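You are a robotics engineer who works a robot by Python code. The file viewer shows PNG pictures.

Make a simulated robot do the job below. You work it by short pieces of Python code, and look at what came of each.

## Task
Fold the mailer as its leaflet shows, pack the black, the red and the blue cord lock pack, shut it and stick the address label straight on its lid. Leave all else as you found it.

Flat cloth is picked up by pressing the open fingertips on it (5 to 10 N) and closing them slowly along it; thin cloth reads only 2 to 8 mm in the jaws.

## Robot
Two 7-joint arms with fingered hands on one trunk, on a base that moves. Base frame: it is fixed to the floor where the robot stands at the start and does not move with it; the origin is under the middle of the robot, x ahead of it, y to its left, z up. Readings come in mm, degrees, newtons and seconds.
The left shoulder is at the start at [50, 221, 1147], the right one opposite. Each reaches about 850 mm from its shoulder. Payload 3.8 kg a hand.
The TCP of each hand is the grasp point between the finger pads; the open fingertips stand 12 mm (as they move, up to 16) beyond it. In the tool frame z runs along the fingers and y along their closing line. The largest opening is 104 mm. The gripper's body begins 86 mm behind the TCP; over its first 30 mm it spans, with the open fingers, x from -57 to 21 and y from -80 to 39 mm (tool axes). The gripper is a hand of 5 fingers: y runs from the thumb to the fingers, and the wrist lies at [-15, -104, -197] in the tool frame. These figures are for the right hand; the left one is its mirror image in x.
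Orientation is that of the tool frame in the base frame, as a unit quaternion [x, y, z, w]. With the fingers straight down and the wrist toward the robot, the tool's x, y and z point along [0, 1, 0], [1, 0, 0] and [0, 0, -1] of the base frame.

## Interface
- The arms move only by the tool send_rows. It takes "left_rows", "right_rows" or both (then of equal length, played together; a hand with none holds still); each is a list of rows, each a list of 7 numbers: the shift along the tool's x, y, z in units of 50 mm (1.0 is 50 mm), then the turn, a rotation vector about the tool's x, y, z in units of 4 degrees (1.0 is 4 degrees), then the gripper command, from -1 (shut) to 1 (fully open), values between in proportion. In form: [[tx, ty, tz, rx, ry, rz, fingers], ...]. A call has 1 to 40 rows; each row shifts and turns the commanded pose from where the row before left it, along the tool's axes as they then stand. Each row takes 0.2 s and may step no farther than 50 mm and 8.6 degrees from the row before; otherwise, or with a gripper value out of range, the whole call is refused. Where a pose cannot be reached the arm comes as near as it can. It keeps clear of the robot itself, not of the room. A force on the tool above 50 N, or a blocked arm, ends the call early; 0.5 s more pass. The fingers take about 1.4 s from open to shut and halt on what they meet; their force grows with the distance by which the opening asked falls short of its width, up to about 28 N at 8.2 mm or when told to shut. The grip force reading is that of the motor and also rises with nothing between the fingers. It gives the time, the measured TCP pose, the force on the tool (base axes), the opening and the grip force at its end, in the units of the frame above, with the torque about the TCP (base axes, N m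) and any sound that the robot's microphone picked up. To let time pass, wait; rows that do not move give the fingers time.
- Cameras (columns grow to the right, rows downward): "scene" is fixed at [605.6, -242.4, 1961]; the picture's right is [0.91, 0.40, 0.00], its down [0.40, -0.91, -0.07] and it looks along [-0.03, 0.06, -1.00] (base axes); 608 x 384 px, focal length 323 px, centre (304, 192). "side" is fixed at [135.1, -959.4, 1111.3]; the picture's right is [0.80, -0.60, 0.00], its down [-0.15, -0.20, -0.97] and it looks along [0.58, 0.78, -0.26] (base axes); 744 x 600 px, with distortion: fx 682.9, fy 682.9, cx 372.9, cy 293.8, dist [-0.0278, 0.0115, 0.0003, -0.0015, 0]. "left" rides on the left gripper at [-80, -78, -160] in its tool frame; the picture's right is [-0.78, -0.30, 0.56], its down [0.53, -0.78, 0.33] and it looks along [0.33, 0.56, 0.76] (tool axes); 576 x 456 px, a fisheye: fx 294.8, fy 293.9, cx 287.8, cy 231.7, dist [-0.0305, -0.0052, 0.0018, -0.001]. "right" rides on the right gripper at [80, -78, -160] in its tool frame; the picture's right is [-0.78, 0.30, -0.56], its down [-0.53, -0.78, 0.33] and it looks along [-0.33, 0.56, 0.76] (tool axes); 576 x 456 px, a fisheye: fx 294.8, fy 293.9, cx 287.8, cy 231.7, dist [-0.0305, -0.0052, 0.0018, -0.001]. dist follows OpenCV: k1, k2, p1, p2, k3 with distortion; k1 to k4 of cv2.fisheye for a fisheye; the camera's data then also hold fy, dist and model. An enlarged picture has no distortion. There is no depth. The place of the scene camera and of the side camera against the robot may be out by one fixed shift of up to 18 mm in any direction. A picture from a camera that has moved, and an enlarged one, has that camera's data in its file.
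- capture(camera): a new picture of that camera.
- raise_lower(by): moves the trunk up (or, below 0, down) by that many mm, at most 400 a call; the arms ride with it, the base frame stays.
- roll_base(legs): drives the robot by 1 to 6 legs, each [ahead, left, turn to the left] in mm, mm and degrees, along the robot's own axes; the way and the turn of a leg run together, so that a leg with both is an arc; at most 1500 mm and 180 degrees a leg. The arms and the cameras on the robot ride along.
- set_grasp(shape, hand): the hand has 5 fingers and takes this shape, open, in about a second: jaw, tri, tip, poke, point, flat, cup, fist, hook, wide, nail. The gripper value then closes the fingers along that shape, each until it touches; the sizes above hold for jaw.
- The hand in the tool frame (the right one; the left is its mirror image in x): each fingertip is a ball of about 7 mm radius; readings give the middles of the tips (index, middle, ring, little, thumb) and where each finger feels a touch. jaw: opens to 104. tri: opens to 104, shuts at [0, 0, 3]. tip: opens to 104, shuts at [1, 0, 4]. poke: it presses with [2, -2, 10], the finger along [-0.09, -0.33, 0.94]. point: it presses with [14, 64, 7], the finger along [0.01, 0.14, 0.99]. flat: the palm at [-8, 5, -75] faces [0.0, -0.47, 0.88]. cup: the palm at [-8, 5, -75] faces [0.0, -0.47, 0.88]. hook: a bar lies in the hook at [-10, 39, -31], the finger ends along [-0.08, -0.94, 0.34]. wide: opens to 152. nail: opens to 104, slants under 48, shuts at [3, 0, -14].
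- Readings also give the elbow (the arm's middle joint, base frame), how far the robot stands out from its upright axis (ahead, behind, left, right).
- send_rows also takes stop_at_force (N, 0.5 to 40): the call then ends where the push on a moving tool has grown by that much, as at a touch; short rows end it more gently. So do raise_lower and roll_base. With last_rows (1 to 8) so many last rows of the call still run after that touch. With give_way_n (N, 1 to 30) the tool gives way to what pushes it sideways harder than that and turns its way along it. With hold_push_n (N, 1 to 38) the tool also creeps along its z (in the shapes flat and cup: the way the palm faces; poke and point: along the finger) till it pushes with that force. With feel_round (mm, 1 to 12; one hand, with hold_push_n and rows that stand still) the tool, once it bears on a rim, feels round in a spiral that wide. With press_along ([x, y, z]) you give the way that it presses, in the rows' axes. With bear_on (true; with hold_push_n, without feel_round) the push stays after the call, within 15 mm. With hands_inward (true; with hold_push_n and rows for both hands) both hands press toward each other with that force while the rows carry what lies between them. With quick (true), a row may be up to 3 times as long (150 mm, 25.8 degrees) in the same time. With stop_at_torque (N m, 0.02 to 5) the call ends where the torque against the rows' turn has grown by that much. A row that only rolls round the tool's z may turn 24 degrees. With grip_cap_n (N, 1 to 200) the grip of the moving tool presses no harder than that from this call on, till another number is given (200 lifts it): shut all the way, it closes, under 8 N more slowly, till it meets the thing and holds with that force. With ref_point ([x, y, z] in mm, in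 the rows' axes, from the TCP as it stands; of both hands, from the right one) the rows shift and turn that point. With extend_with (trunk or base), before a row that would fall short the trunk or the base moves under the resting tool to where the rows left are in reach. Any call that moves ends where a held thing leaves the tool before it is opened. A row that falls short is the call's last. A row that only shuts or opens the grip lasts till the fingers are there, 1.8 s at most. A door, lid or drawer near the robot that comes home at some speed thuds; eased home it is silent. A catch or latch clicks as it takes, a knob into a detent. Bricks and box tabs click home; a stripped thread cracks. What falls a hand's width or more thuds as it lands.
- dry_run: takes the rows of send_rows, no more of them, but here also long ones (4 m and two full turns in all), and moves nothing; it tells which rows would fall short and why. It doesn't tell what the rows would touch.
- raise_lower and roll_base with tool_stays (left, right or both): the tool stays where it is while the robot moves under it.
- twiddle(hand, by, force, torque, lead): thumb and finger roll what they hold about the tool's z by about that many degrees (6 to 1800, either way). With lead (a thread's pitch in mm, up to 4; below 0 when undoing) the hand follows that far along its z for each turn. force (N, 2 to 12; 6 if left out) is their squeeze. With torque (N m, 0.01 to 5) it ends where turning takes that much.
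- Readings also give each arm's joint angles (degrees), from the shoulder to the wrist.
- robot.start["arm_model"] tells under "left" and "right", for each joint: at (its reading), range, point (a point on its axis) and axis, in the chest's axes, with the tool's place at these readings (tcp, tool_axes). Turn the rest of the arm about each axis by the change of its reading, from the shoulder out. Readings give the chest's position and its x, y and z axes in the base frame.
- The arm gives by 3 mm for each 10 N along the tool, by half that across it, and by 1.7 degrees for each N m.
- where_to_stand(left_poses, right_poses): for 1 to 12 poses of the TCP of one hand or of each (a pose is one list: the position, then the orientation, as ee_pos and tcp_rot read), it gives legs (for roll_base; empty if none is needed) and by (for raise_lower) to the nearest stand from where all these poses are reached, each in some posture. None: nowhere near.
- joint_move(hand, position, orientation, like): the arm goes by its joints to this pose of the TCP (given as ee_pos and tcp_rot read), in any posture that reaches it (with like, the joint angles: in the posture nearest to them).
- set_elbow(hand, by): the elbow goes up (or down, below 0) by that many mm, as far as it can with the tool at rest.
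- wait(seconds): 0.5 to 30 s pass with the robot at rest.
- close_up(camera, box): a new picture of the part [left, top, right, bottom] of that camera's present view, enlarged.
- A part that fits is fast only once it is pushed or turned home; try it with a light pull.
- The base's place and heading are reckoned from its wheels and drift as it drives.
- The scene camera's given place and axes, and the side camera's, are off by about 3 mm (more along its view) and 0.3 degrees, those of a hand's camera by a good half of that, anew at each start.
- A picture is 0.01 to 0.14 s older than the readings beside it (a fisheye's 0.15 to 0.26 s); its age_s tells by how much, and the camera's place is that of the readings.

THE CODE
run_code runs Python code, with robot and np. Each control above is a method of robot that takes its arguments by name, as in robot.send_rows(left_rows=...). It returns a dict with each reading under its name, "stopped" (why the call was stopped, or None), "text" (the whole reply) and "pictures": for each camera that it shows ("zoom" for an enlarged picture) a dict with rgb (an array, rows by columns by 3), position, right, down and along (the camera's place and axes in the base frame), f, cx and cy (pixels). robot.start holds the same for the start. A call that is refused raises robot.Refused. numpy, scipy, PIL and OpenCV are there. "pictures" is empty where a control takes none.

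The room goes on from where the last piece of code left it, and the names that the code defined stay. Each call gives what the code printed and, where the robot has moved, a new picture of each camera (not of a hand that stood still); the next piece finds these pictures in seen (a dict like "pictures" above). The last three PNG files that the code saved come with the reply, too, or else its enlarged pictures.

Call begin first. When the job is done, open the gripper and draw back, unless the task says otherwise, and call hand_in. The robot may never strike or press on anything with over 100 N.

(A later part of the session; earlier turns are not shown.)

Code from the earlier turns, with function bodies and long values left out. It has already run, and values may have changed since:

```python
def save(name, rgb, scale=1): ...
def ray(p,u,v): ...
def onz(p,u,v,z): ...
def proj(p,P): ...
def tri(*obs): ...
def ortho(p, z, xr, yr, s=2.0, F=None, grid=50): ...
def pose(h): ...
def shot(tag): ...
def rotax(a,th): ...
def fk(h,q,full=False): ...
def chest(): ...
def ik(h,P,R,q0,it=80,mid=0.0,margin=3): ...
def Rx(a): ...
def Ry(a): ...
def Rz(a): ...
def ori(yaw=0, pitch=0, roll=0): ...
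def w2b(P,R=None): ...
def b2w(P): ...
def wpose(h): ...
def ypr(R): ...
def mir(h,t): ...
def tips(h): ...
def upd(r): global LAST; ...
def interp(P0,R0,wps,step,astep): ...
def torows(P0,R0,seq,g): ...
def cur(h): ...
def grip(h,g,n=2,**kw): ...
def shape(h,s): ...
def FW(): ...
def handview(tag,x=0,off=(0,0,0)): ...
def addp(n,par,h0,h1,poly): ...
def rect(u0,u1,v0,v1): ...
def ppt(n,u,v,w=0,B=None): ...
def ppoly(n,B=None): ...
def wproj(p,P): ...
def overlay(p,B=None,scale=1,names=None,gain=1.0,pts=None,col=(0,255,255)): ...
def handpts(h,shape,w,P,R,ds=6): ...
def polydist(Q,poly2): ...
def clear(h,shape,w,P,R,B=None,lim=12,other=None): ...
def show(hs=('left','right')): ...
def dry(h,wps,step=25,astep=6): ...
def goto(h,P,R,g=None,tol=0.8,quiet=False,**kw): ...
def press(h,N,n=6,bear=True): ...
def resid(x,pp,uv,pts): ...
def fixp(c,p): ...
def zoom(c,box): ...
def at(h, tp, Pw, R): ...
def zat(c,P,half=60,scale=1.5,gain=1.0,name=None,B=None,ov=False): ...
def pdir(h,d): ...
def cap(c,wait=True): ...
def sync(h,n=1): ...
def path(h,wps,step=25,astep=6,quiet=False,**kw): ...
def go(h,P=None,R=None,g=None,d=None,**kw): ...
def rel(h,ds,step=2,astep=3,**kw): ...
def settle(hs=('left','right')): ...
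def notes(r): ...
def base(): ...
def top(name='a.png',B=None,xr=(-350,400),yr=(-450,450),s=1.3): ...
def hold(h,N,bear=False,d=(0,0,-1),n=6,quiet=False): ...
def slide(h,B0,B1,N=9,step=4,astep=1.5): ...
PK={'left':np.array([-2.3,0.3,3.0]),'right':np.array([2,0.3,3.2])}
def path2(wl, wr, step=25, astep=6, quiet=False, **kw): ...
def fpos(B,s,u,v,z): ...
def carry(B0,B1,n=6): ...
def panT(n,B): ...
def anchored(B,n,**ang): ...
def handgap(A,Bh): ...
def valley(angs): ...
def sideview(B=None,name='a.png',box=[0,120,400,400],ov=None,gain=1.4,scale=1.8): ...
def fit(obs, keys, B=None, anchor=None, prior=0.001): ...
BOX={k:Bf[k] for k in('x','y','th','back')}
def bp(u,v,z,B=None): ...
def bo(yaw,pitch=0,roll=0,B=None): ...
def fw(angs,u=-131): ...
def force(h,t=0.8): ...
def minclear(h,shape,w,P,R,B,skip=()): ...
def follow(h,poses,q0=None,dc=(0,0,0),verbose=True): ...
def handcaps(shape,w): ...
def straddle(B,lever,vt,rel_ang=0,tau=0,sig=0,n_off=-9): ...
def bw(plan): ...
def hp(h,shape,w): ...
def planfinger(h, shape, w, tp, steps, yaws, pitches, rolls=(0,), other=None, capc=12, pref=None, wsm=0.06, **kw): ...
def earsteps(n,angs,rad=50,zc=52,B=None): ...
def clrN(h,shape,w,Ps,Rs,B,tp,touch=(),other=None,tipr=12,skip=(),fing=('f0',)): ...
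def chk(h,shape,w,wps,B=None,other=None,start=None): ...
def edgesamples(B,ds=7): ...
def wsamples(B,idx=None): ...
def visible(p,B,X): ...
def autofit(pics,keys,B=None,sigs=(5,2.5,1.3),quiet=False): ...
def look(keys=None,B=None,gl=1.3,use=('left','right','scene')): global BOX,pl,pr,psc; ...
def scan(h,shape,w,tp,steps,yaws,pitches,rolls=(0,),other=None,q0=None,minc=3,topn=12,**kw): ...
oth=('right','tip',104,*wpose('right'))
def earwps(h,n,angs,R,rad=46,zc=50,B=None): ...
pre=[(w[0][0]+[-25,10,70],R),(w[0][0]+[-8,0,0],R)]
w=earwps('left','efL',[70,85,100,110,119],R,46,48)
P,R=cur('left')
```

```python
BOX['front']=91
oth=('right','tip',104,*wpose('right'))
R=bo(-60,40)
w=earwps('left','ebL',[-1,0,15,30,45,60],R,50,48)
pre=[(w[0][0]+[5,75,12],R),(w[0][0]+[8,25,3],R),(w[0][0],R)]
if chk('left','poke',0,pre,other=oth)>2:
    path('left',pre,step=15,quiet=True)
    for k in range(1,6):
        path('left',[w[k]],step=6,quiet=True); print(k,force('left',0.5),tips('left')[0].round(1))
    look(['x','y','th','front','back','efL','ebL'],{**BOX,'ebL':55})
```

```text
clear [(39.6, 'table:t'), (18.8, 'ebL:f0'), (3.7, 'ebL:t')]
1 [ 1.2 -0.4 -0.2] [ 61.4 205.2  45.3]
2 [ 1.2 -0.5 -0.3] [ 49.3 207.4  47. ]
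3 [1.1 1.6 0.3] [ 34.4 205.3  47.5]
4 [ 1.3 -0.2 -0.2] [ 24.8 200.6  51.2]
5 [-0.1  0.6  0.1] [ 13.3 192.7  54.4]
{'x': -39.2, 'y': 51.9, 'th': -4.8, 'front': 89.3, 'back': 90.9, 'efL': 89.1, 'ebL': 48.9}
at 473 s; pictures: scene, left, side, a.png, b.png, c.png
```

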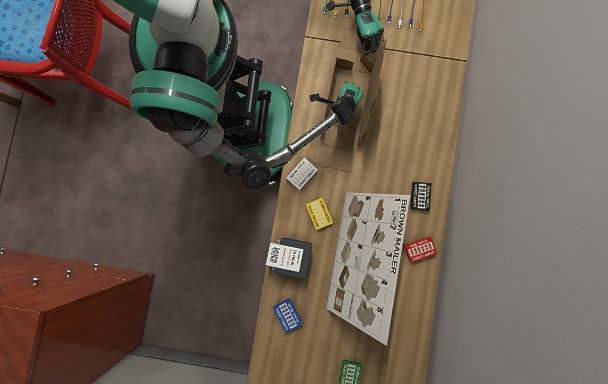

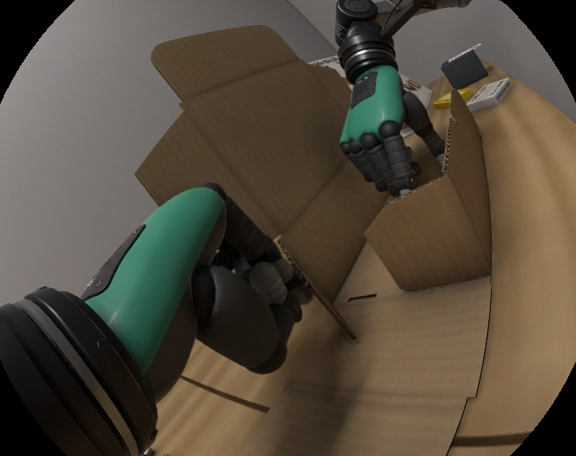

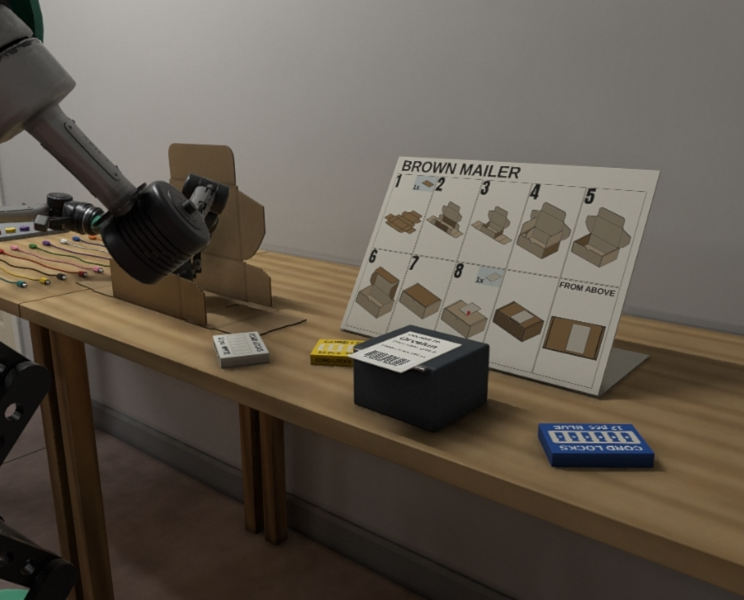

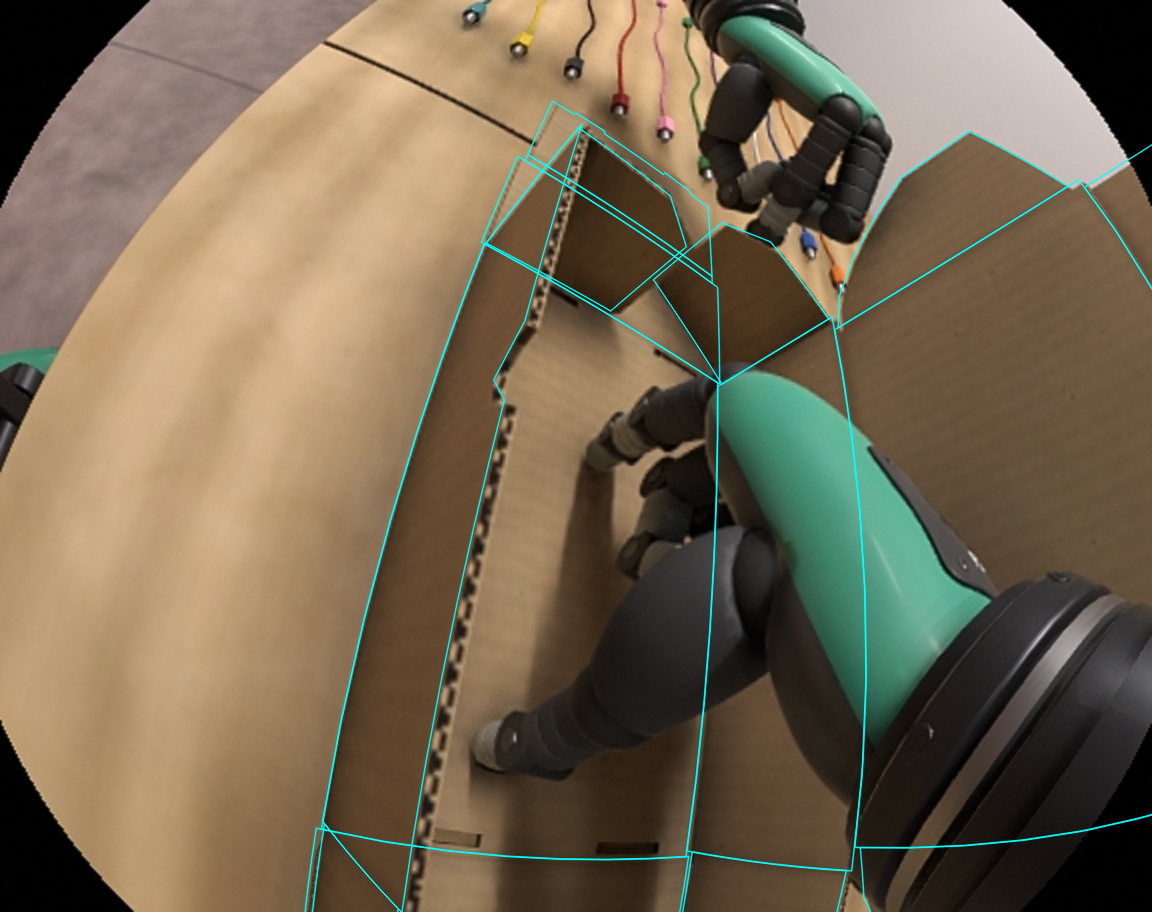

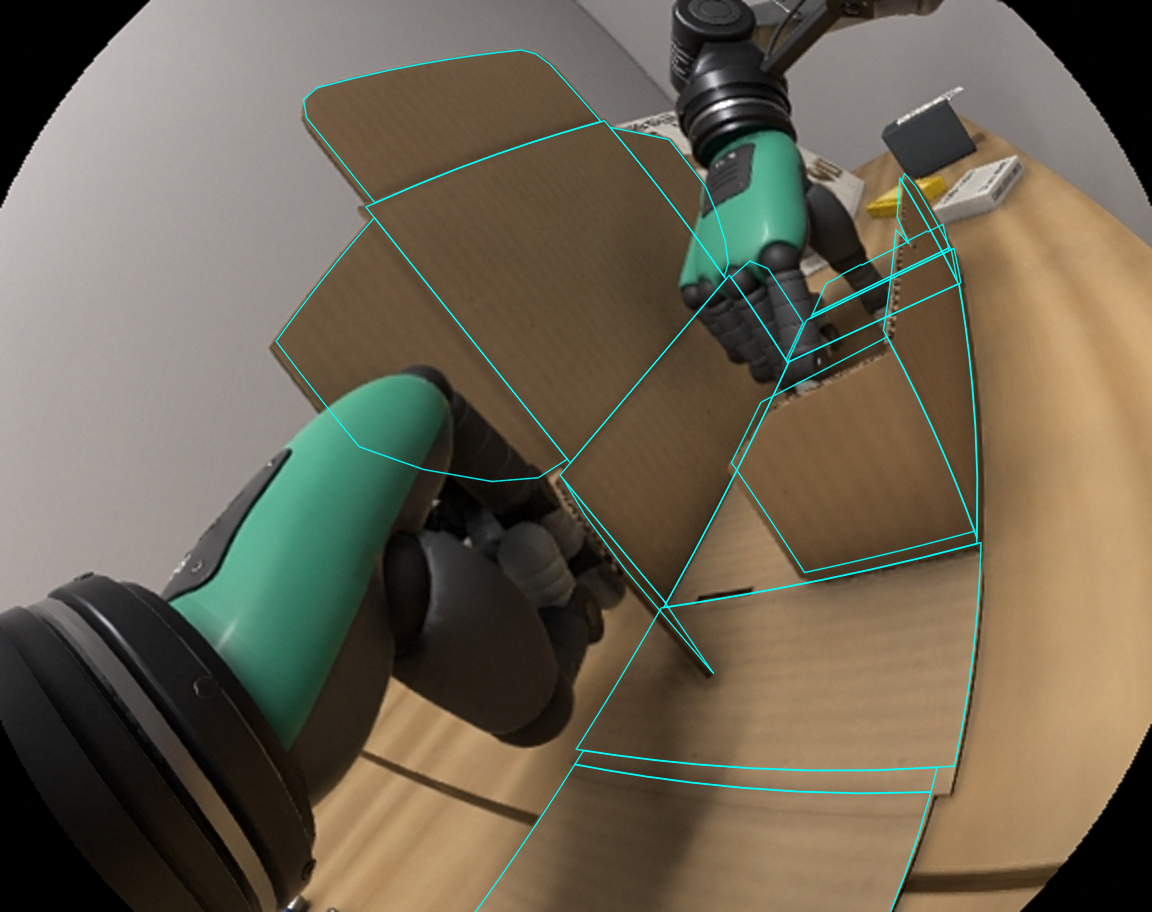

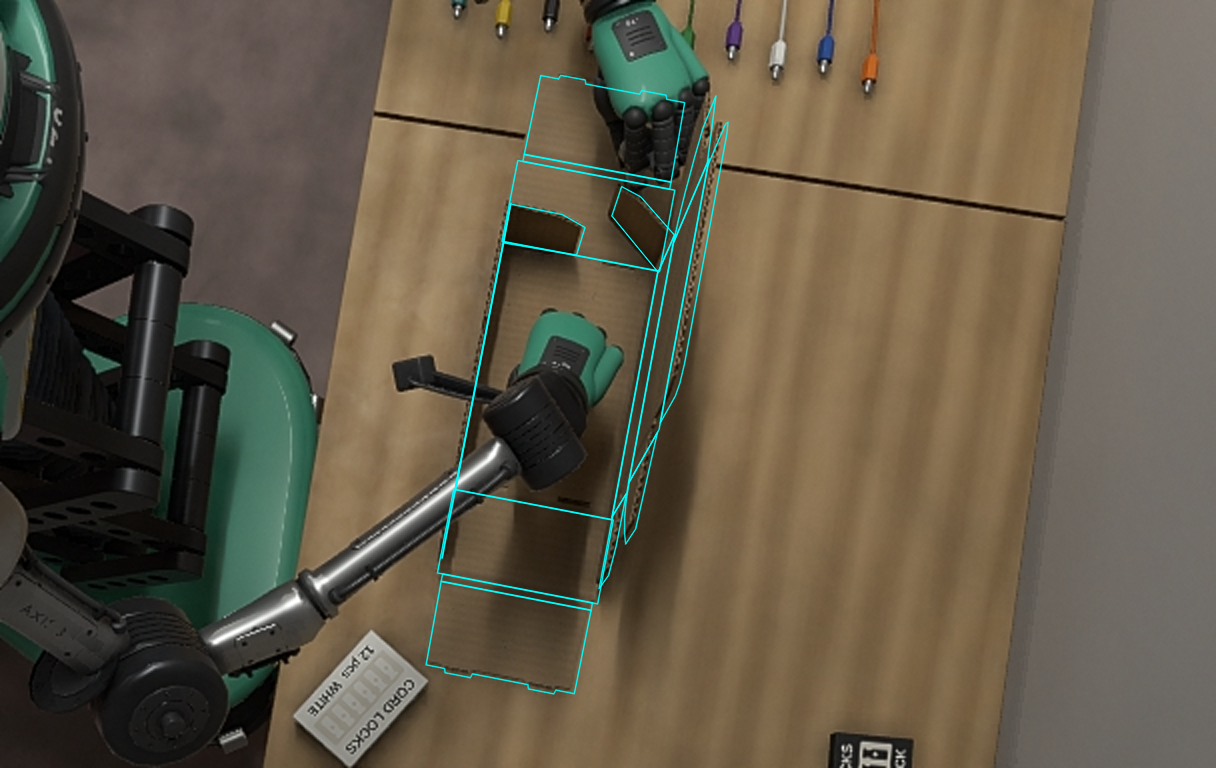

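```python
B={**BOX,'back':84}
R=bo(-58,42)
angs=[60,72,85,97,107,115]
st=earsteps('ebL',angs,48,42,B)
w=earwps('left','ebL',angs,R,48,42,B)
for s,x in zip(st,w): print(np.round(s[0]),clrN('left','poke',0,x[0][None],x[1][None],s[1],PK['left'],s[2],oth))
for k in range(len(w)):
    path('left',[w[k]],step=6,quiet=True); print(k,force('left',0.5),tips('left')[0].round(1))
look(['x','y','th','front','back','efL','ebL'],{**BOX,'ebL':112,'back':84})
```

```text
[  9. 190.  46.] (array([10.13]), ['ebL:f0'])
[  2. 182.  46.] (array([10.57]), ['ebL:f0'])
[ -3. 173.  47.] (array([8.67]), ['dustL:f3'])
[ -5. 163.  47.] (array([7.25]), ['dustL:f3'])
[ -6. 154.  47.] (array([6.75]), ['dustL:f3'])
[ -5. 147.  47.] (array([5.53]), ['dustL:f3'])
0 [0.3 1.  0.7] [  5.3 196.2  41.4]
1 [-0.9  1.7  0.8] [  1.8 186.7  43.4]
2 [0.2 0.7 0.2] [ -4.9 176.   43.7]
3 [0.5 1.1 0.4] [ -3.9 161.   45.3]
4 [0.2 1.  0.2] [ -5.2 154.5  45.8]
5 [-0.8 -0.1 -0.5] [ -8.4 151.7  42.6]
{'x': -40.4, 'y': 54.4, 'th': -5.0, 'front': 91.4, 'back': 74.7, 'efL': 93.0, 'ebL': 117.1}
at 489 s; pictures: scene, left, side, a.png, b.png, c.png
```

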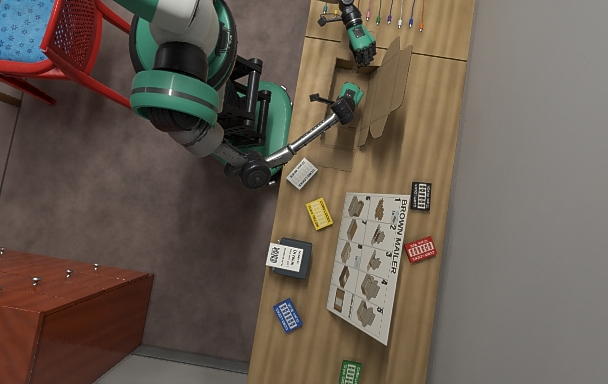

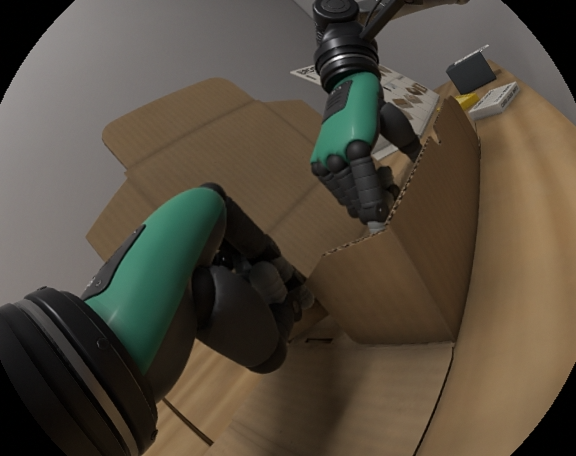

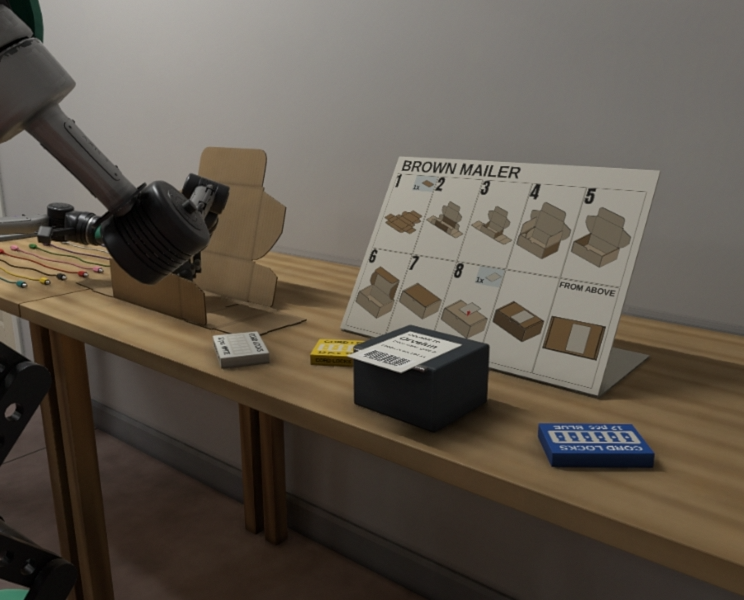

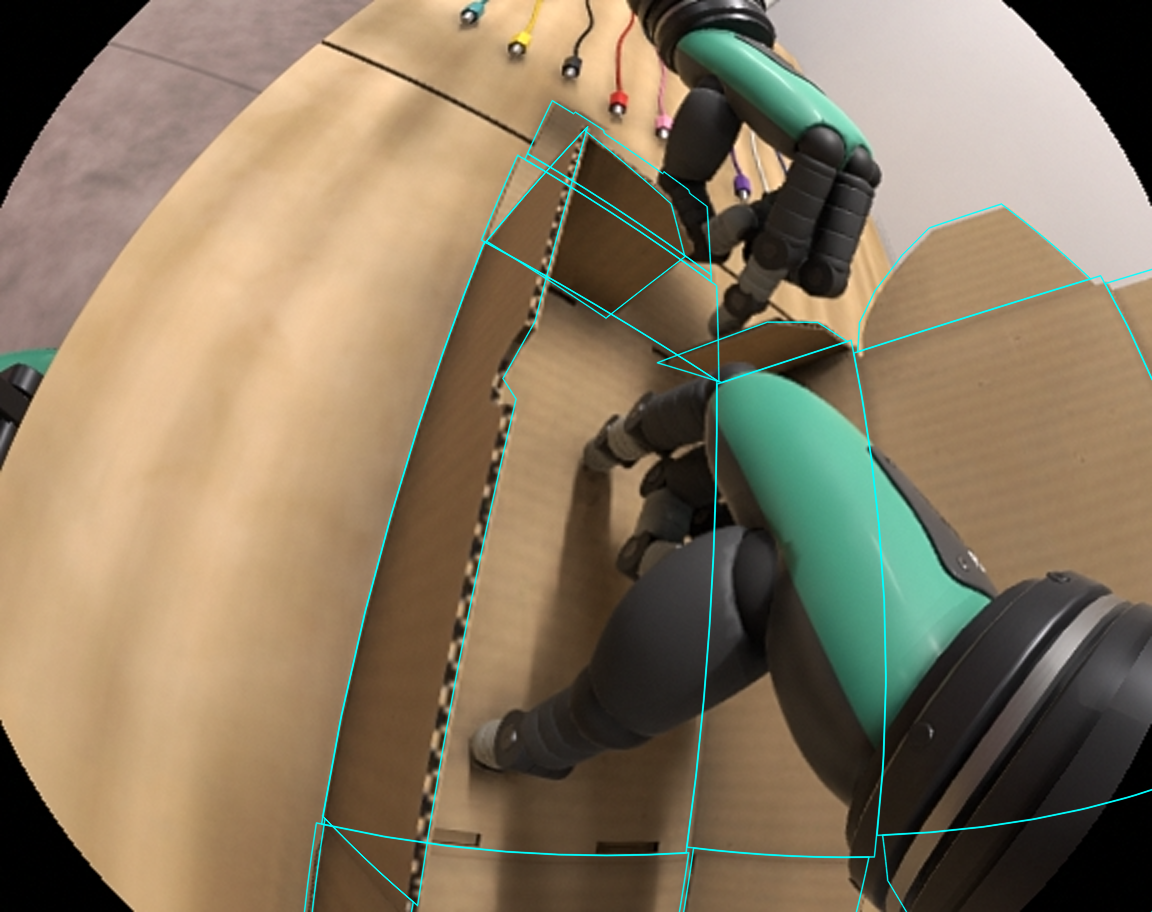

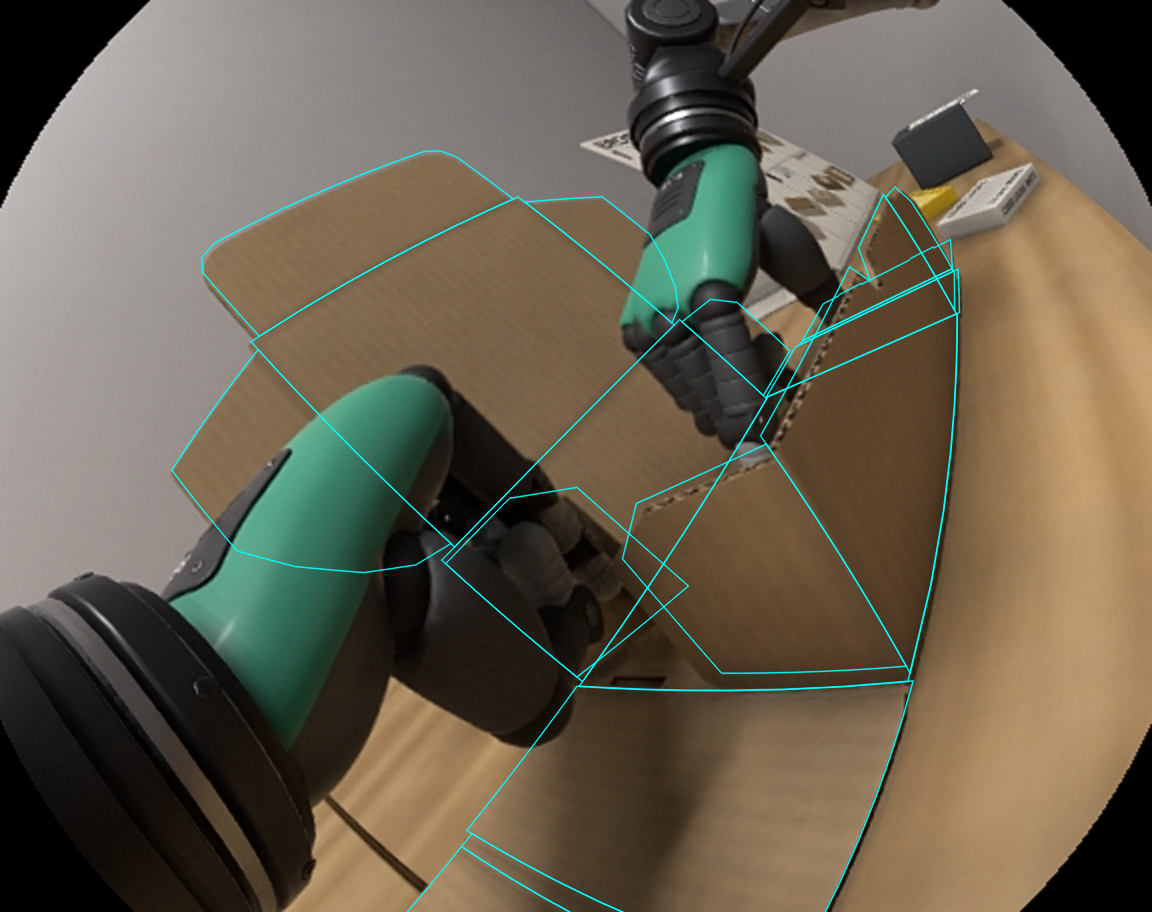

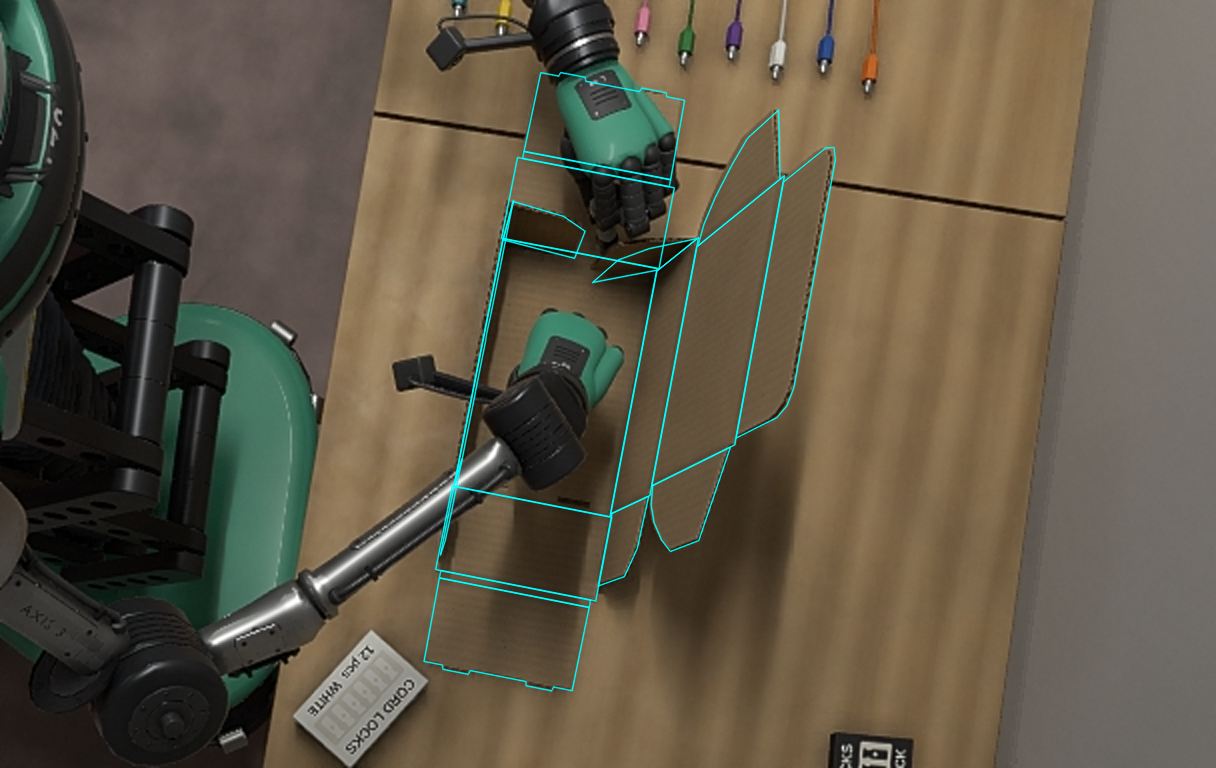

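```python
P,R=cur('left')
path('left',[(P+[-2,30,0],R),(P+[-15,90,10],R),(P+[-30,130,40],R)],step=10,quiet=True)
look(['x','y','th','front','back','efL','ebL'],{**BOX,'ebL':82,'back':79})
```

```text
{'x': -39.7, 'y': 55.1, 'th': -5.1, 'front': 89.7, 'back': 75.0, 'efL': 95.1, 'ebL': 82.8}
at 497 s; pictures: scene, left, side, a.png, b.png, c.png
```

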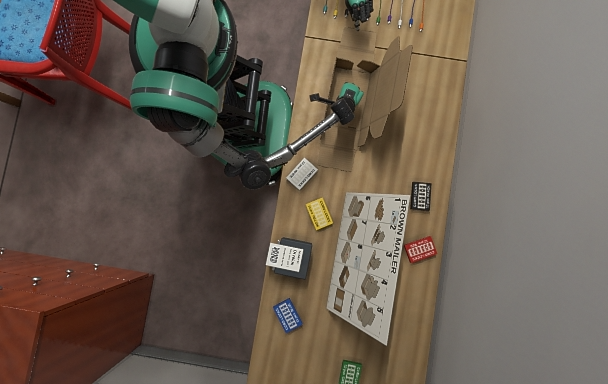

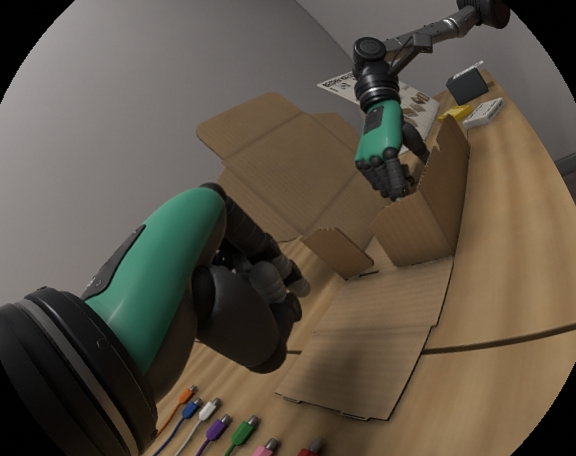

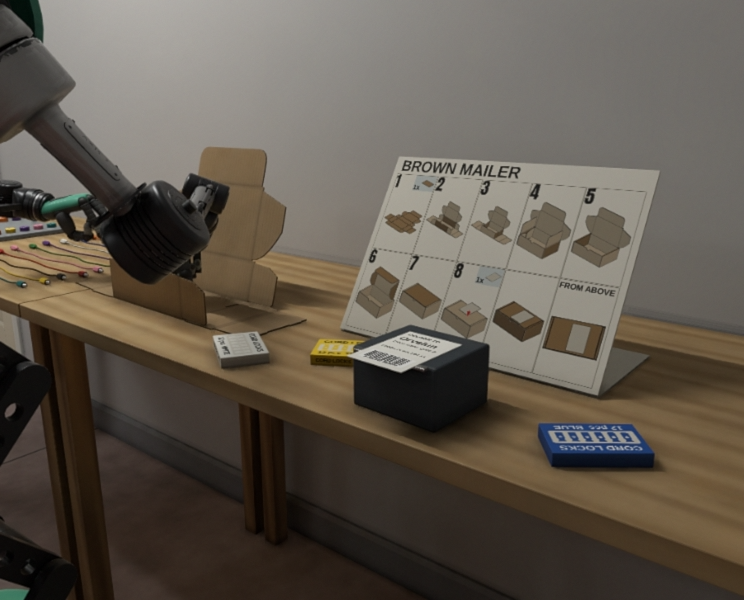

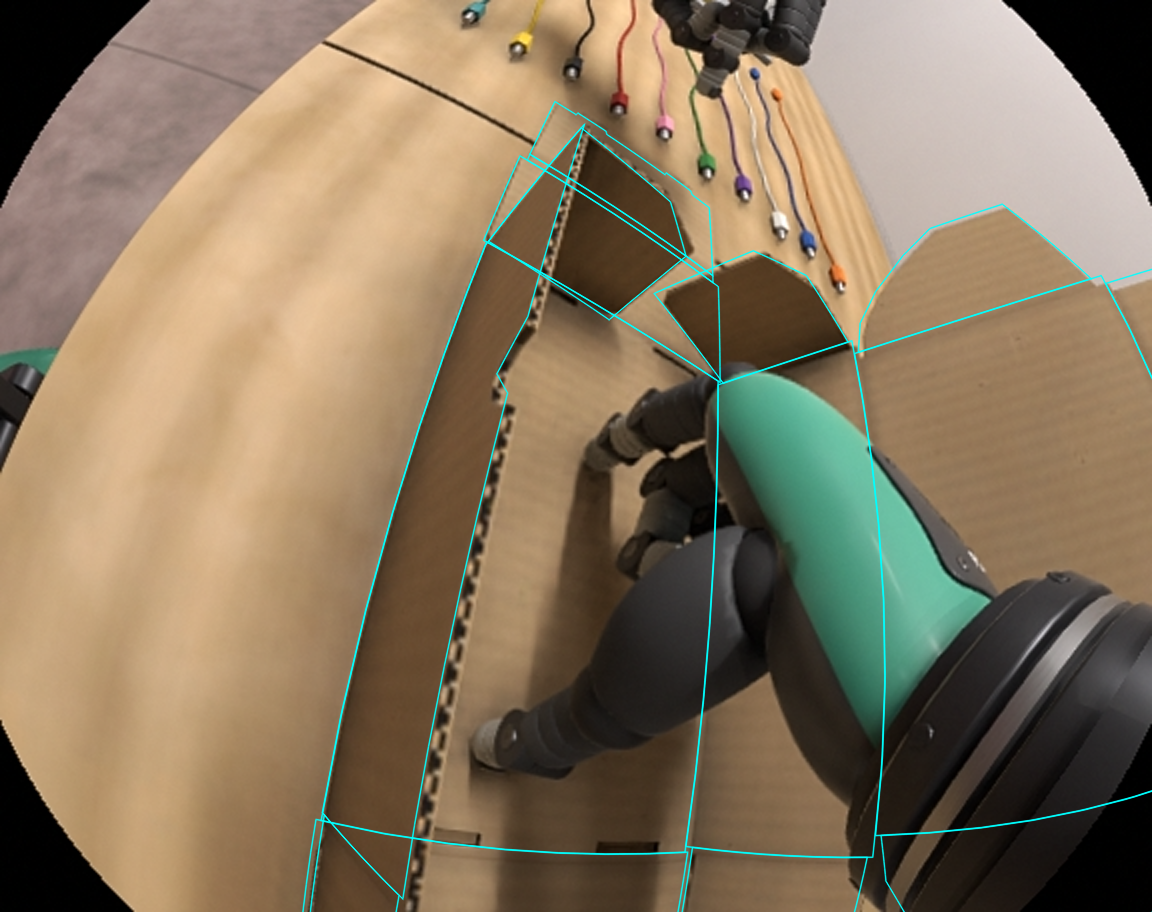

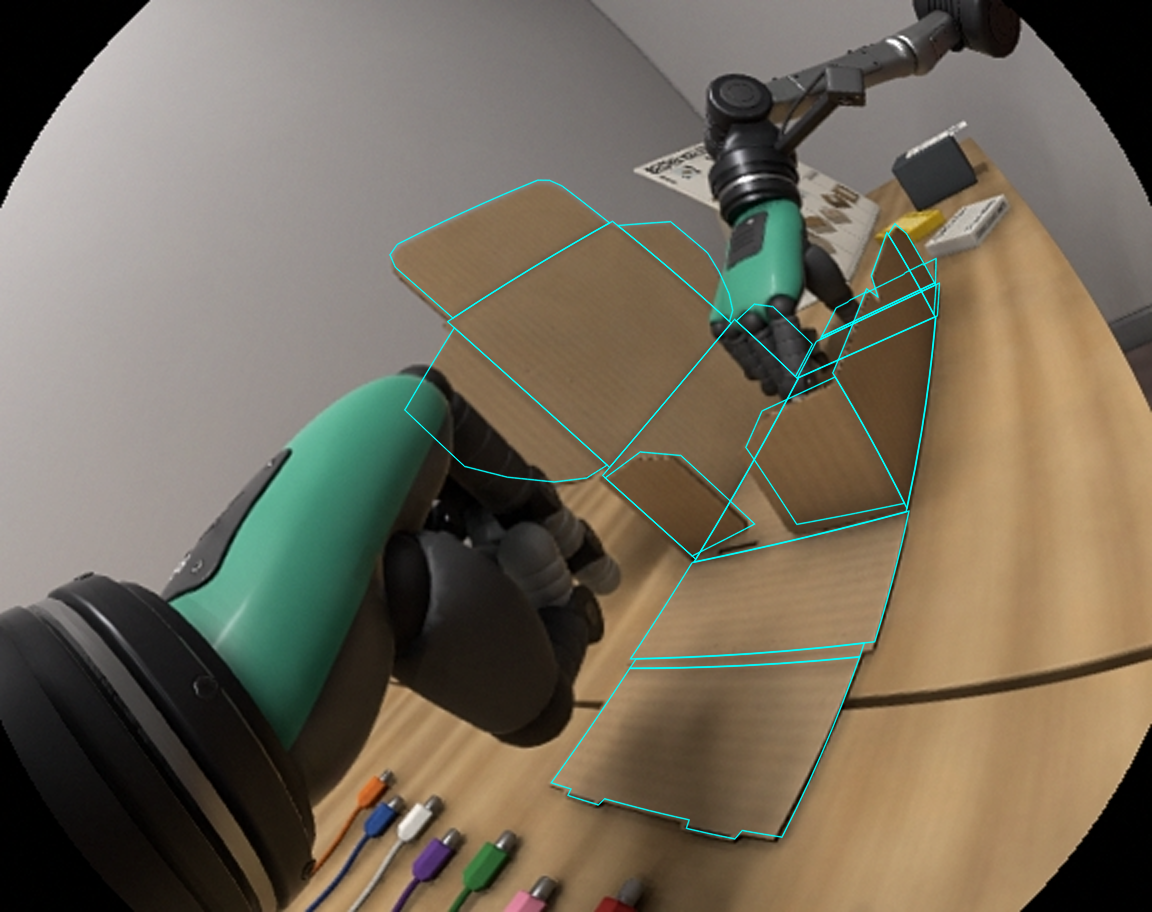

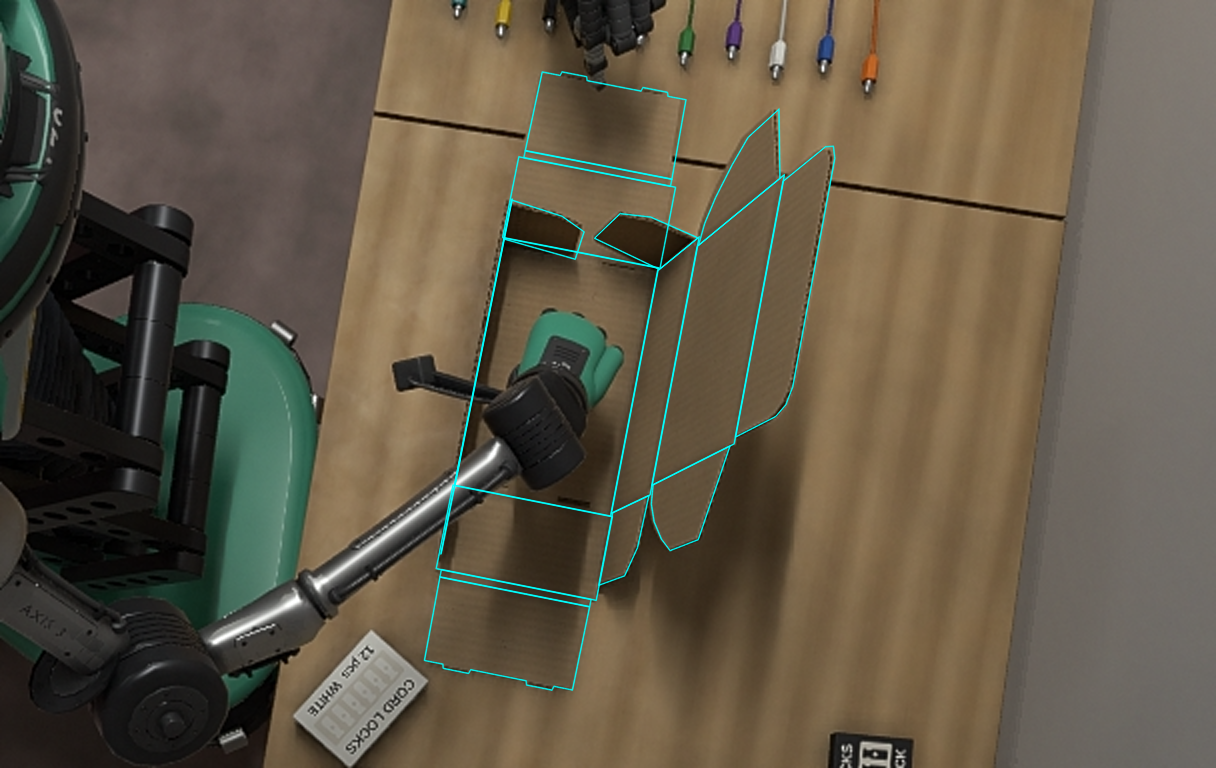

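```python
BOX.update(front=90.5,efL=94,ebL=81)
sync('right')
P,R=wpose('right')
path('right',[(P+[0,0,25],R),(P+[-5,0,120],R)],step=12,quiet=True); settle()
path('right',[(np.array([-130,-140,150.]),bo(55,20))],quiet=True)
shape('right','poke')
Rh=bo(-78,0); Ph=bp(-8,20,13.5)
print(minclear('left','tip',104,Ph,Rh,BOX,skip=('floor','table')))
wp=[(np.array([-70,260,170.]),bo(-65,20)),(Ph+[-10,10,150],Rh),(Ph+[0,0,100],Rh),(Ph+[0,0,6],Rh)]
path('left',wp[:1],quiet=True); shape('left','tip')
chk('left','tip',104,wp[1:]); follow('left',wp)
oth=('left','tip',104,Ph,Rh)
st=earsteps('efR',[-1,0,20,40,60,80,100,114],46,48)
scan('right','poke',0,PK['right'],st,range(30,81,10),range(25,46,5),other=oth,topn=8)
st2=earsteps('ebR',[-1,0,20,40,60,80,100,114],49,44,{**BOX,'efR':88,'back':82})
scan('right','poke',0,PK['right'],st2,range(30,81,10),range(25,51,5),other=oth,topn=8)
```

```text
off by [ -1.2  -1.  -11.4]
(19, 'efL', 't')
clear [(75.5, 'efL:t'), (40.5, 'efL:t'), (5.7, 'floor:f0')]
[ 10  53  -3 108 101 -69 -56] 0.0 0.0 el [-428.  492.  257.]
[ 51  36 -47 103  78 -77 -33] 0.0 0.0 el [-282.  412.  273.]
[ 50  35 -53  97  77 -71 -37] 0.0 0.0 el [-281.  404.  266.]
[ 44  32 -57  88  75 -62 -46] 0.0 0.0 el [-296.  392.  240.]
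[60. 45.  0.] clr 9.5 efR:t step 7 ikerr 0.0 margin 33 [-22  24   2 111 107 -49 -91] elz 148
[70. 45.  0.] clr 9.1 efR:f1 step 1 ikerr 0.0 margin 39 [-15  26   1 105 109 -59 -92] elz 148
[70. 40.  0.] clr 8.9 efR:f1 step 1 ikerr 0.0 margin 35 [-15  32  -2 109 106 -54 -86] elz 154
[60. 40.  0.] clr 8.7 efR:t step 7 ikerr 0.0 margin 30 [-22  31  -1 114 103 -43 -84] elz 154
[60. 35.  0.] clr 8.3 efR:t step 7 ikerr 0.0 margin 27 [-21  38  -5 117  98 -37 -74] elz 165
[70. 35.  0.] clr 8.0 efR:f1 step 1 ikerr 0.0 margin 33 [-14  37  -5 111 103 -50 -79] elz 162
[80. 45.  0.] clr 7.9 efR:f1 step 1 ikerr 0.0 margin 41 [ -7  28  -1  98 110 -70 -92] elz 155
[80. 40.  0.] clr 7.7 efR:f1 step 1 ikerr 0.0 margin 42 [ -7  32  -4 102 108 -66 -88] elz 160
at 509 s; pictures: scene, right, left, side
```

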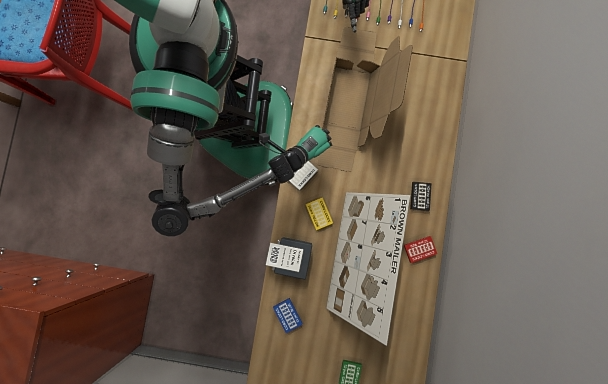

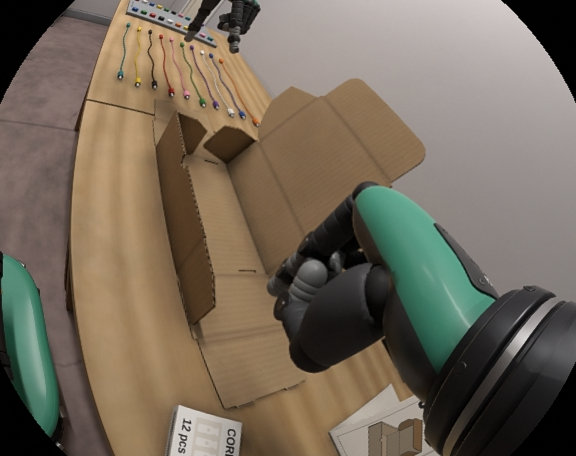

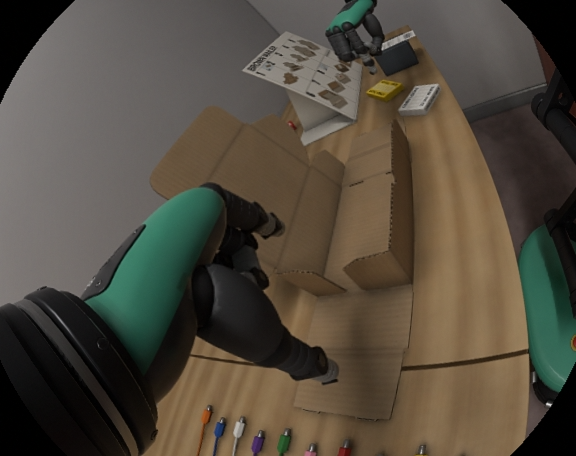

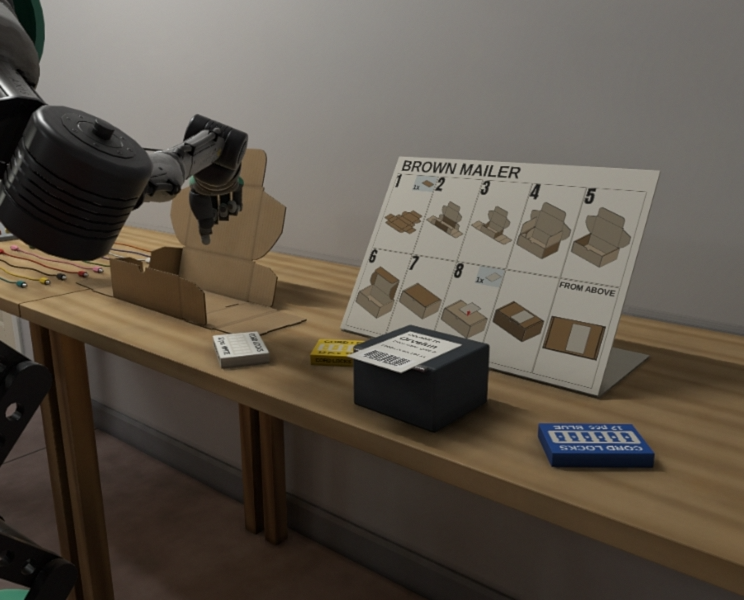

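```python
look(['x','y','th','front','back','efL','ebL'])
Rh=bo(-78,0); Ph=bp(-8,12,13.5)
wp=[(Ph+[-10,10,150],Rh),(Ph+[0,0,100],Rh),(Ph+[0,0,6],Rh)]
path('left',wp,quiet=True); hold('left',20,bear=True)
oth=('left','tip',104,*wpose('left'))
R=bo(58,40)
w=earwps('right','efR',[-1,0,15,30,45,60],R,46,48)
pre=[(w[0][0]+[-25,-10,70],R),(w[0][0]+[-8,0,0],R)]
if chk('right','poke',0,pre,other=oth)>5:
    path('right',pre,quiet=True)
    path('right',w[1:],step=5,quiet=True); print(force('right',0.5),tips('right')[0].round(1))
    look(['x','y','th','front','efR'],{**BOX,'efR':56})
```

```text
{'x': -40.8, 'y': 54.7, 'th': -5.0, 'front': 90.6, 'back': 74.9, 'efL': 90.3, 'ebL': 82.3}
L P [-49.5  63.9   8.4] ypr [-82.9  -0.2   0.3] F [-1.9  0.2 17.9] w 97.2 idx [-41.7   3.1   7. ] th [-57.2 124.    8.3] el [-315  364  209] q [ 37  26 -47  87  66 -67 -48] {'touch': [[-0.3, 60.7, 5.6], None, None, None, [-1.9, -65.1, 6.5]]}
clear [(55.9, 'efR:f0'), (15.4, 'efR:f0')]
[-0.2 -1.4 -0.6] [-84.5 -82.8  48.2]
{'x': -40.3, 'y': 54.9, 'th': -5.0, 'front': 93.2, 'efR': 62.0}
at 530 s; pictures: scene, right, left, side, a.png, b.png, c.png
```

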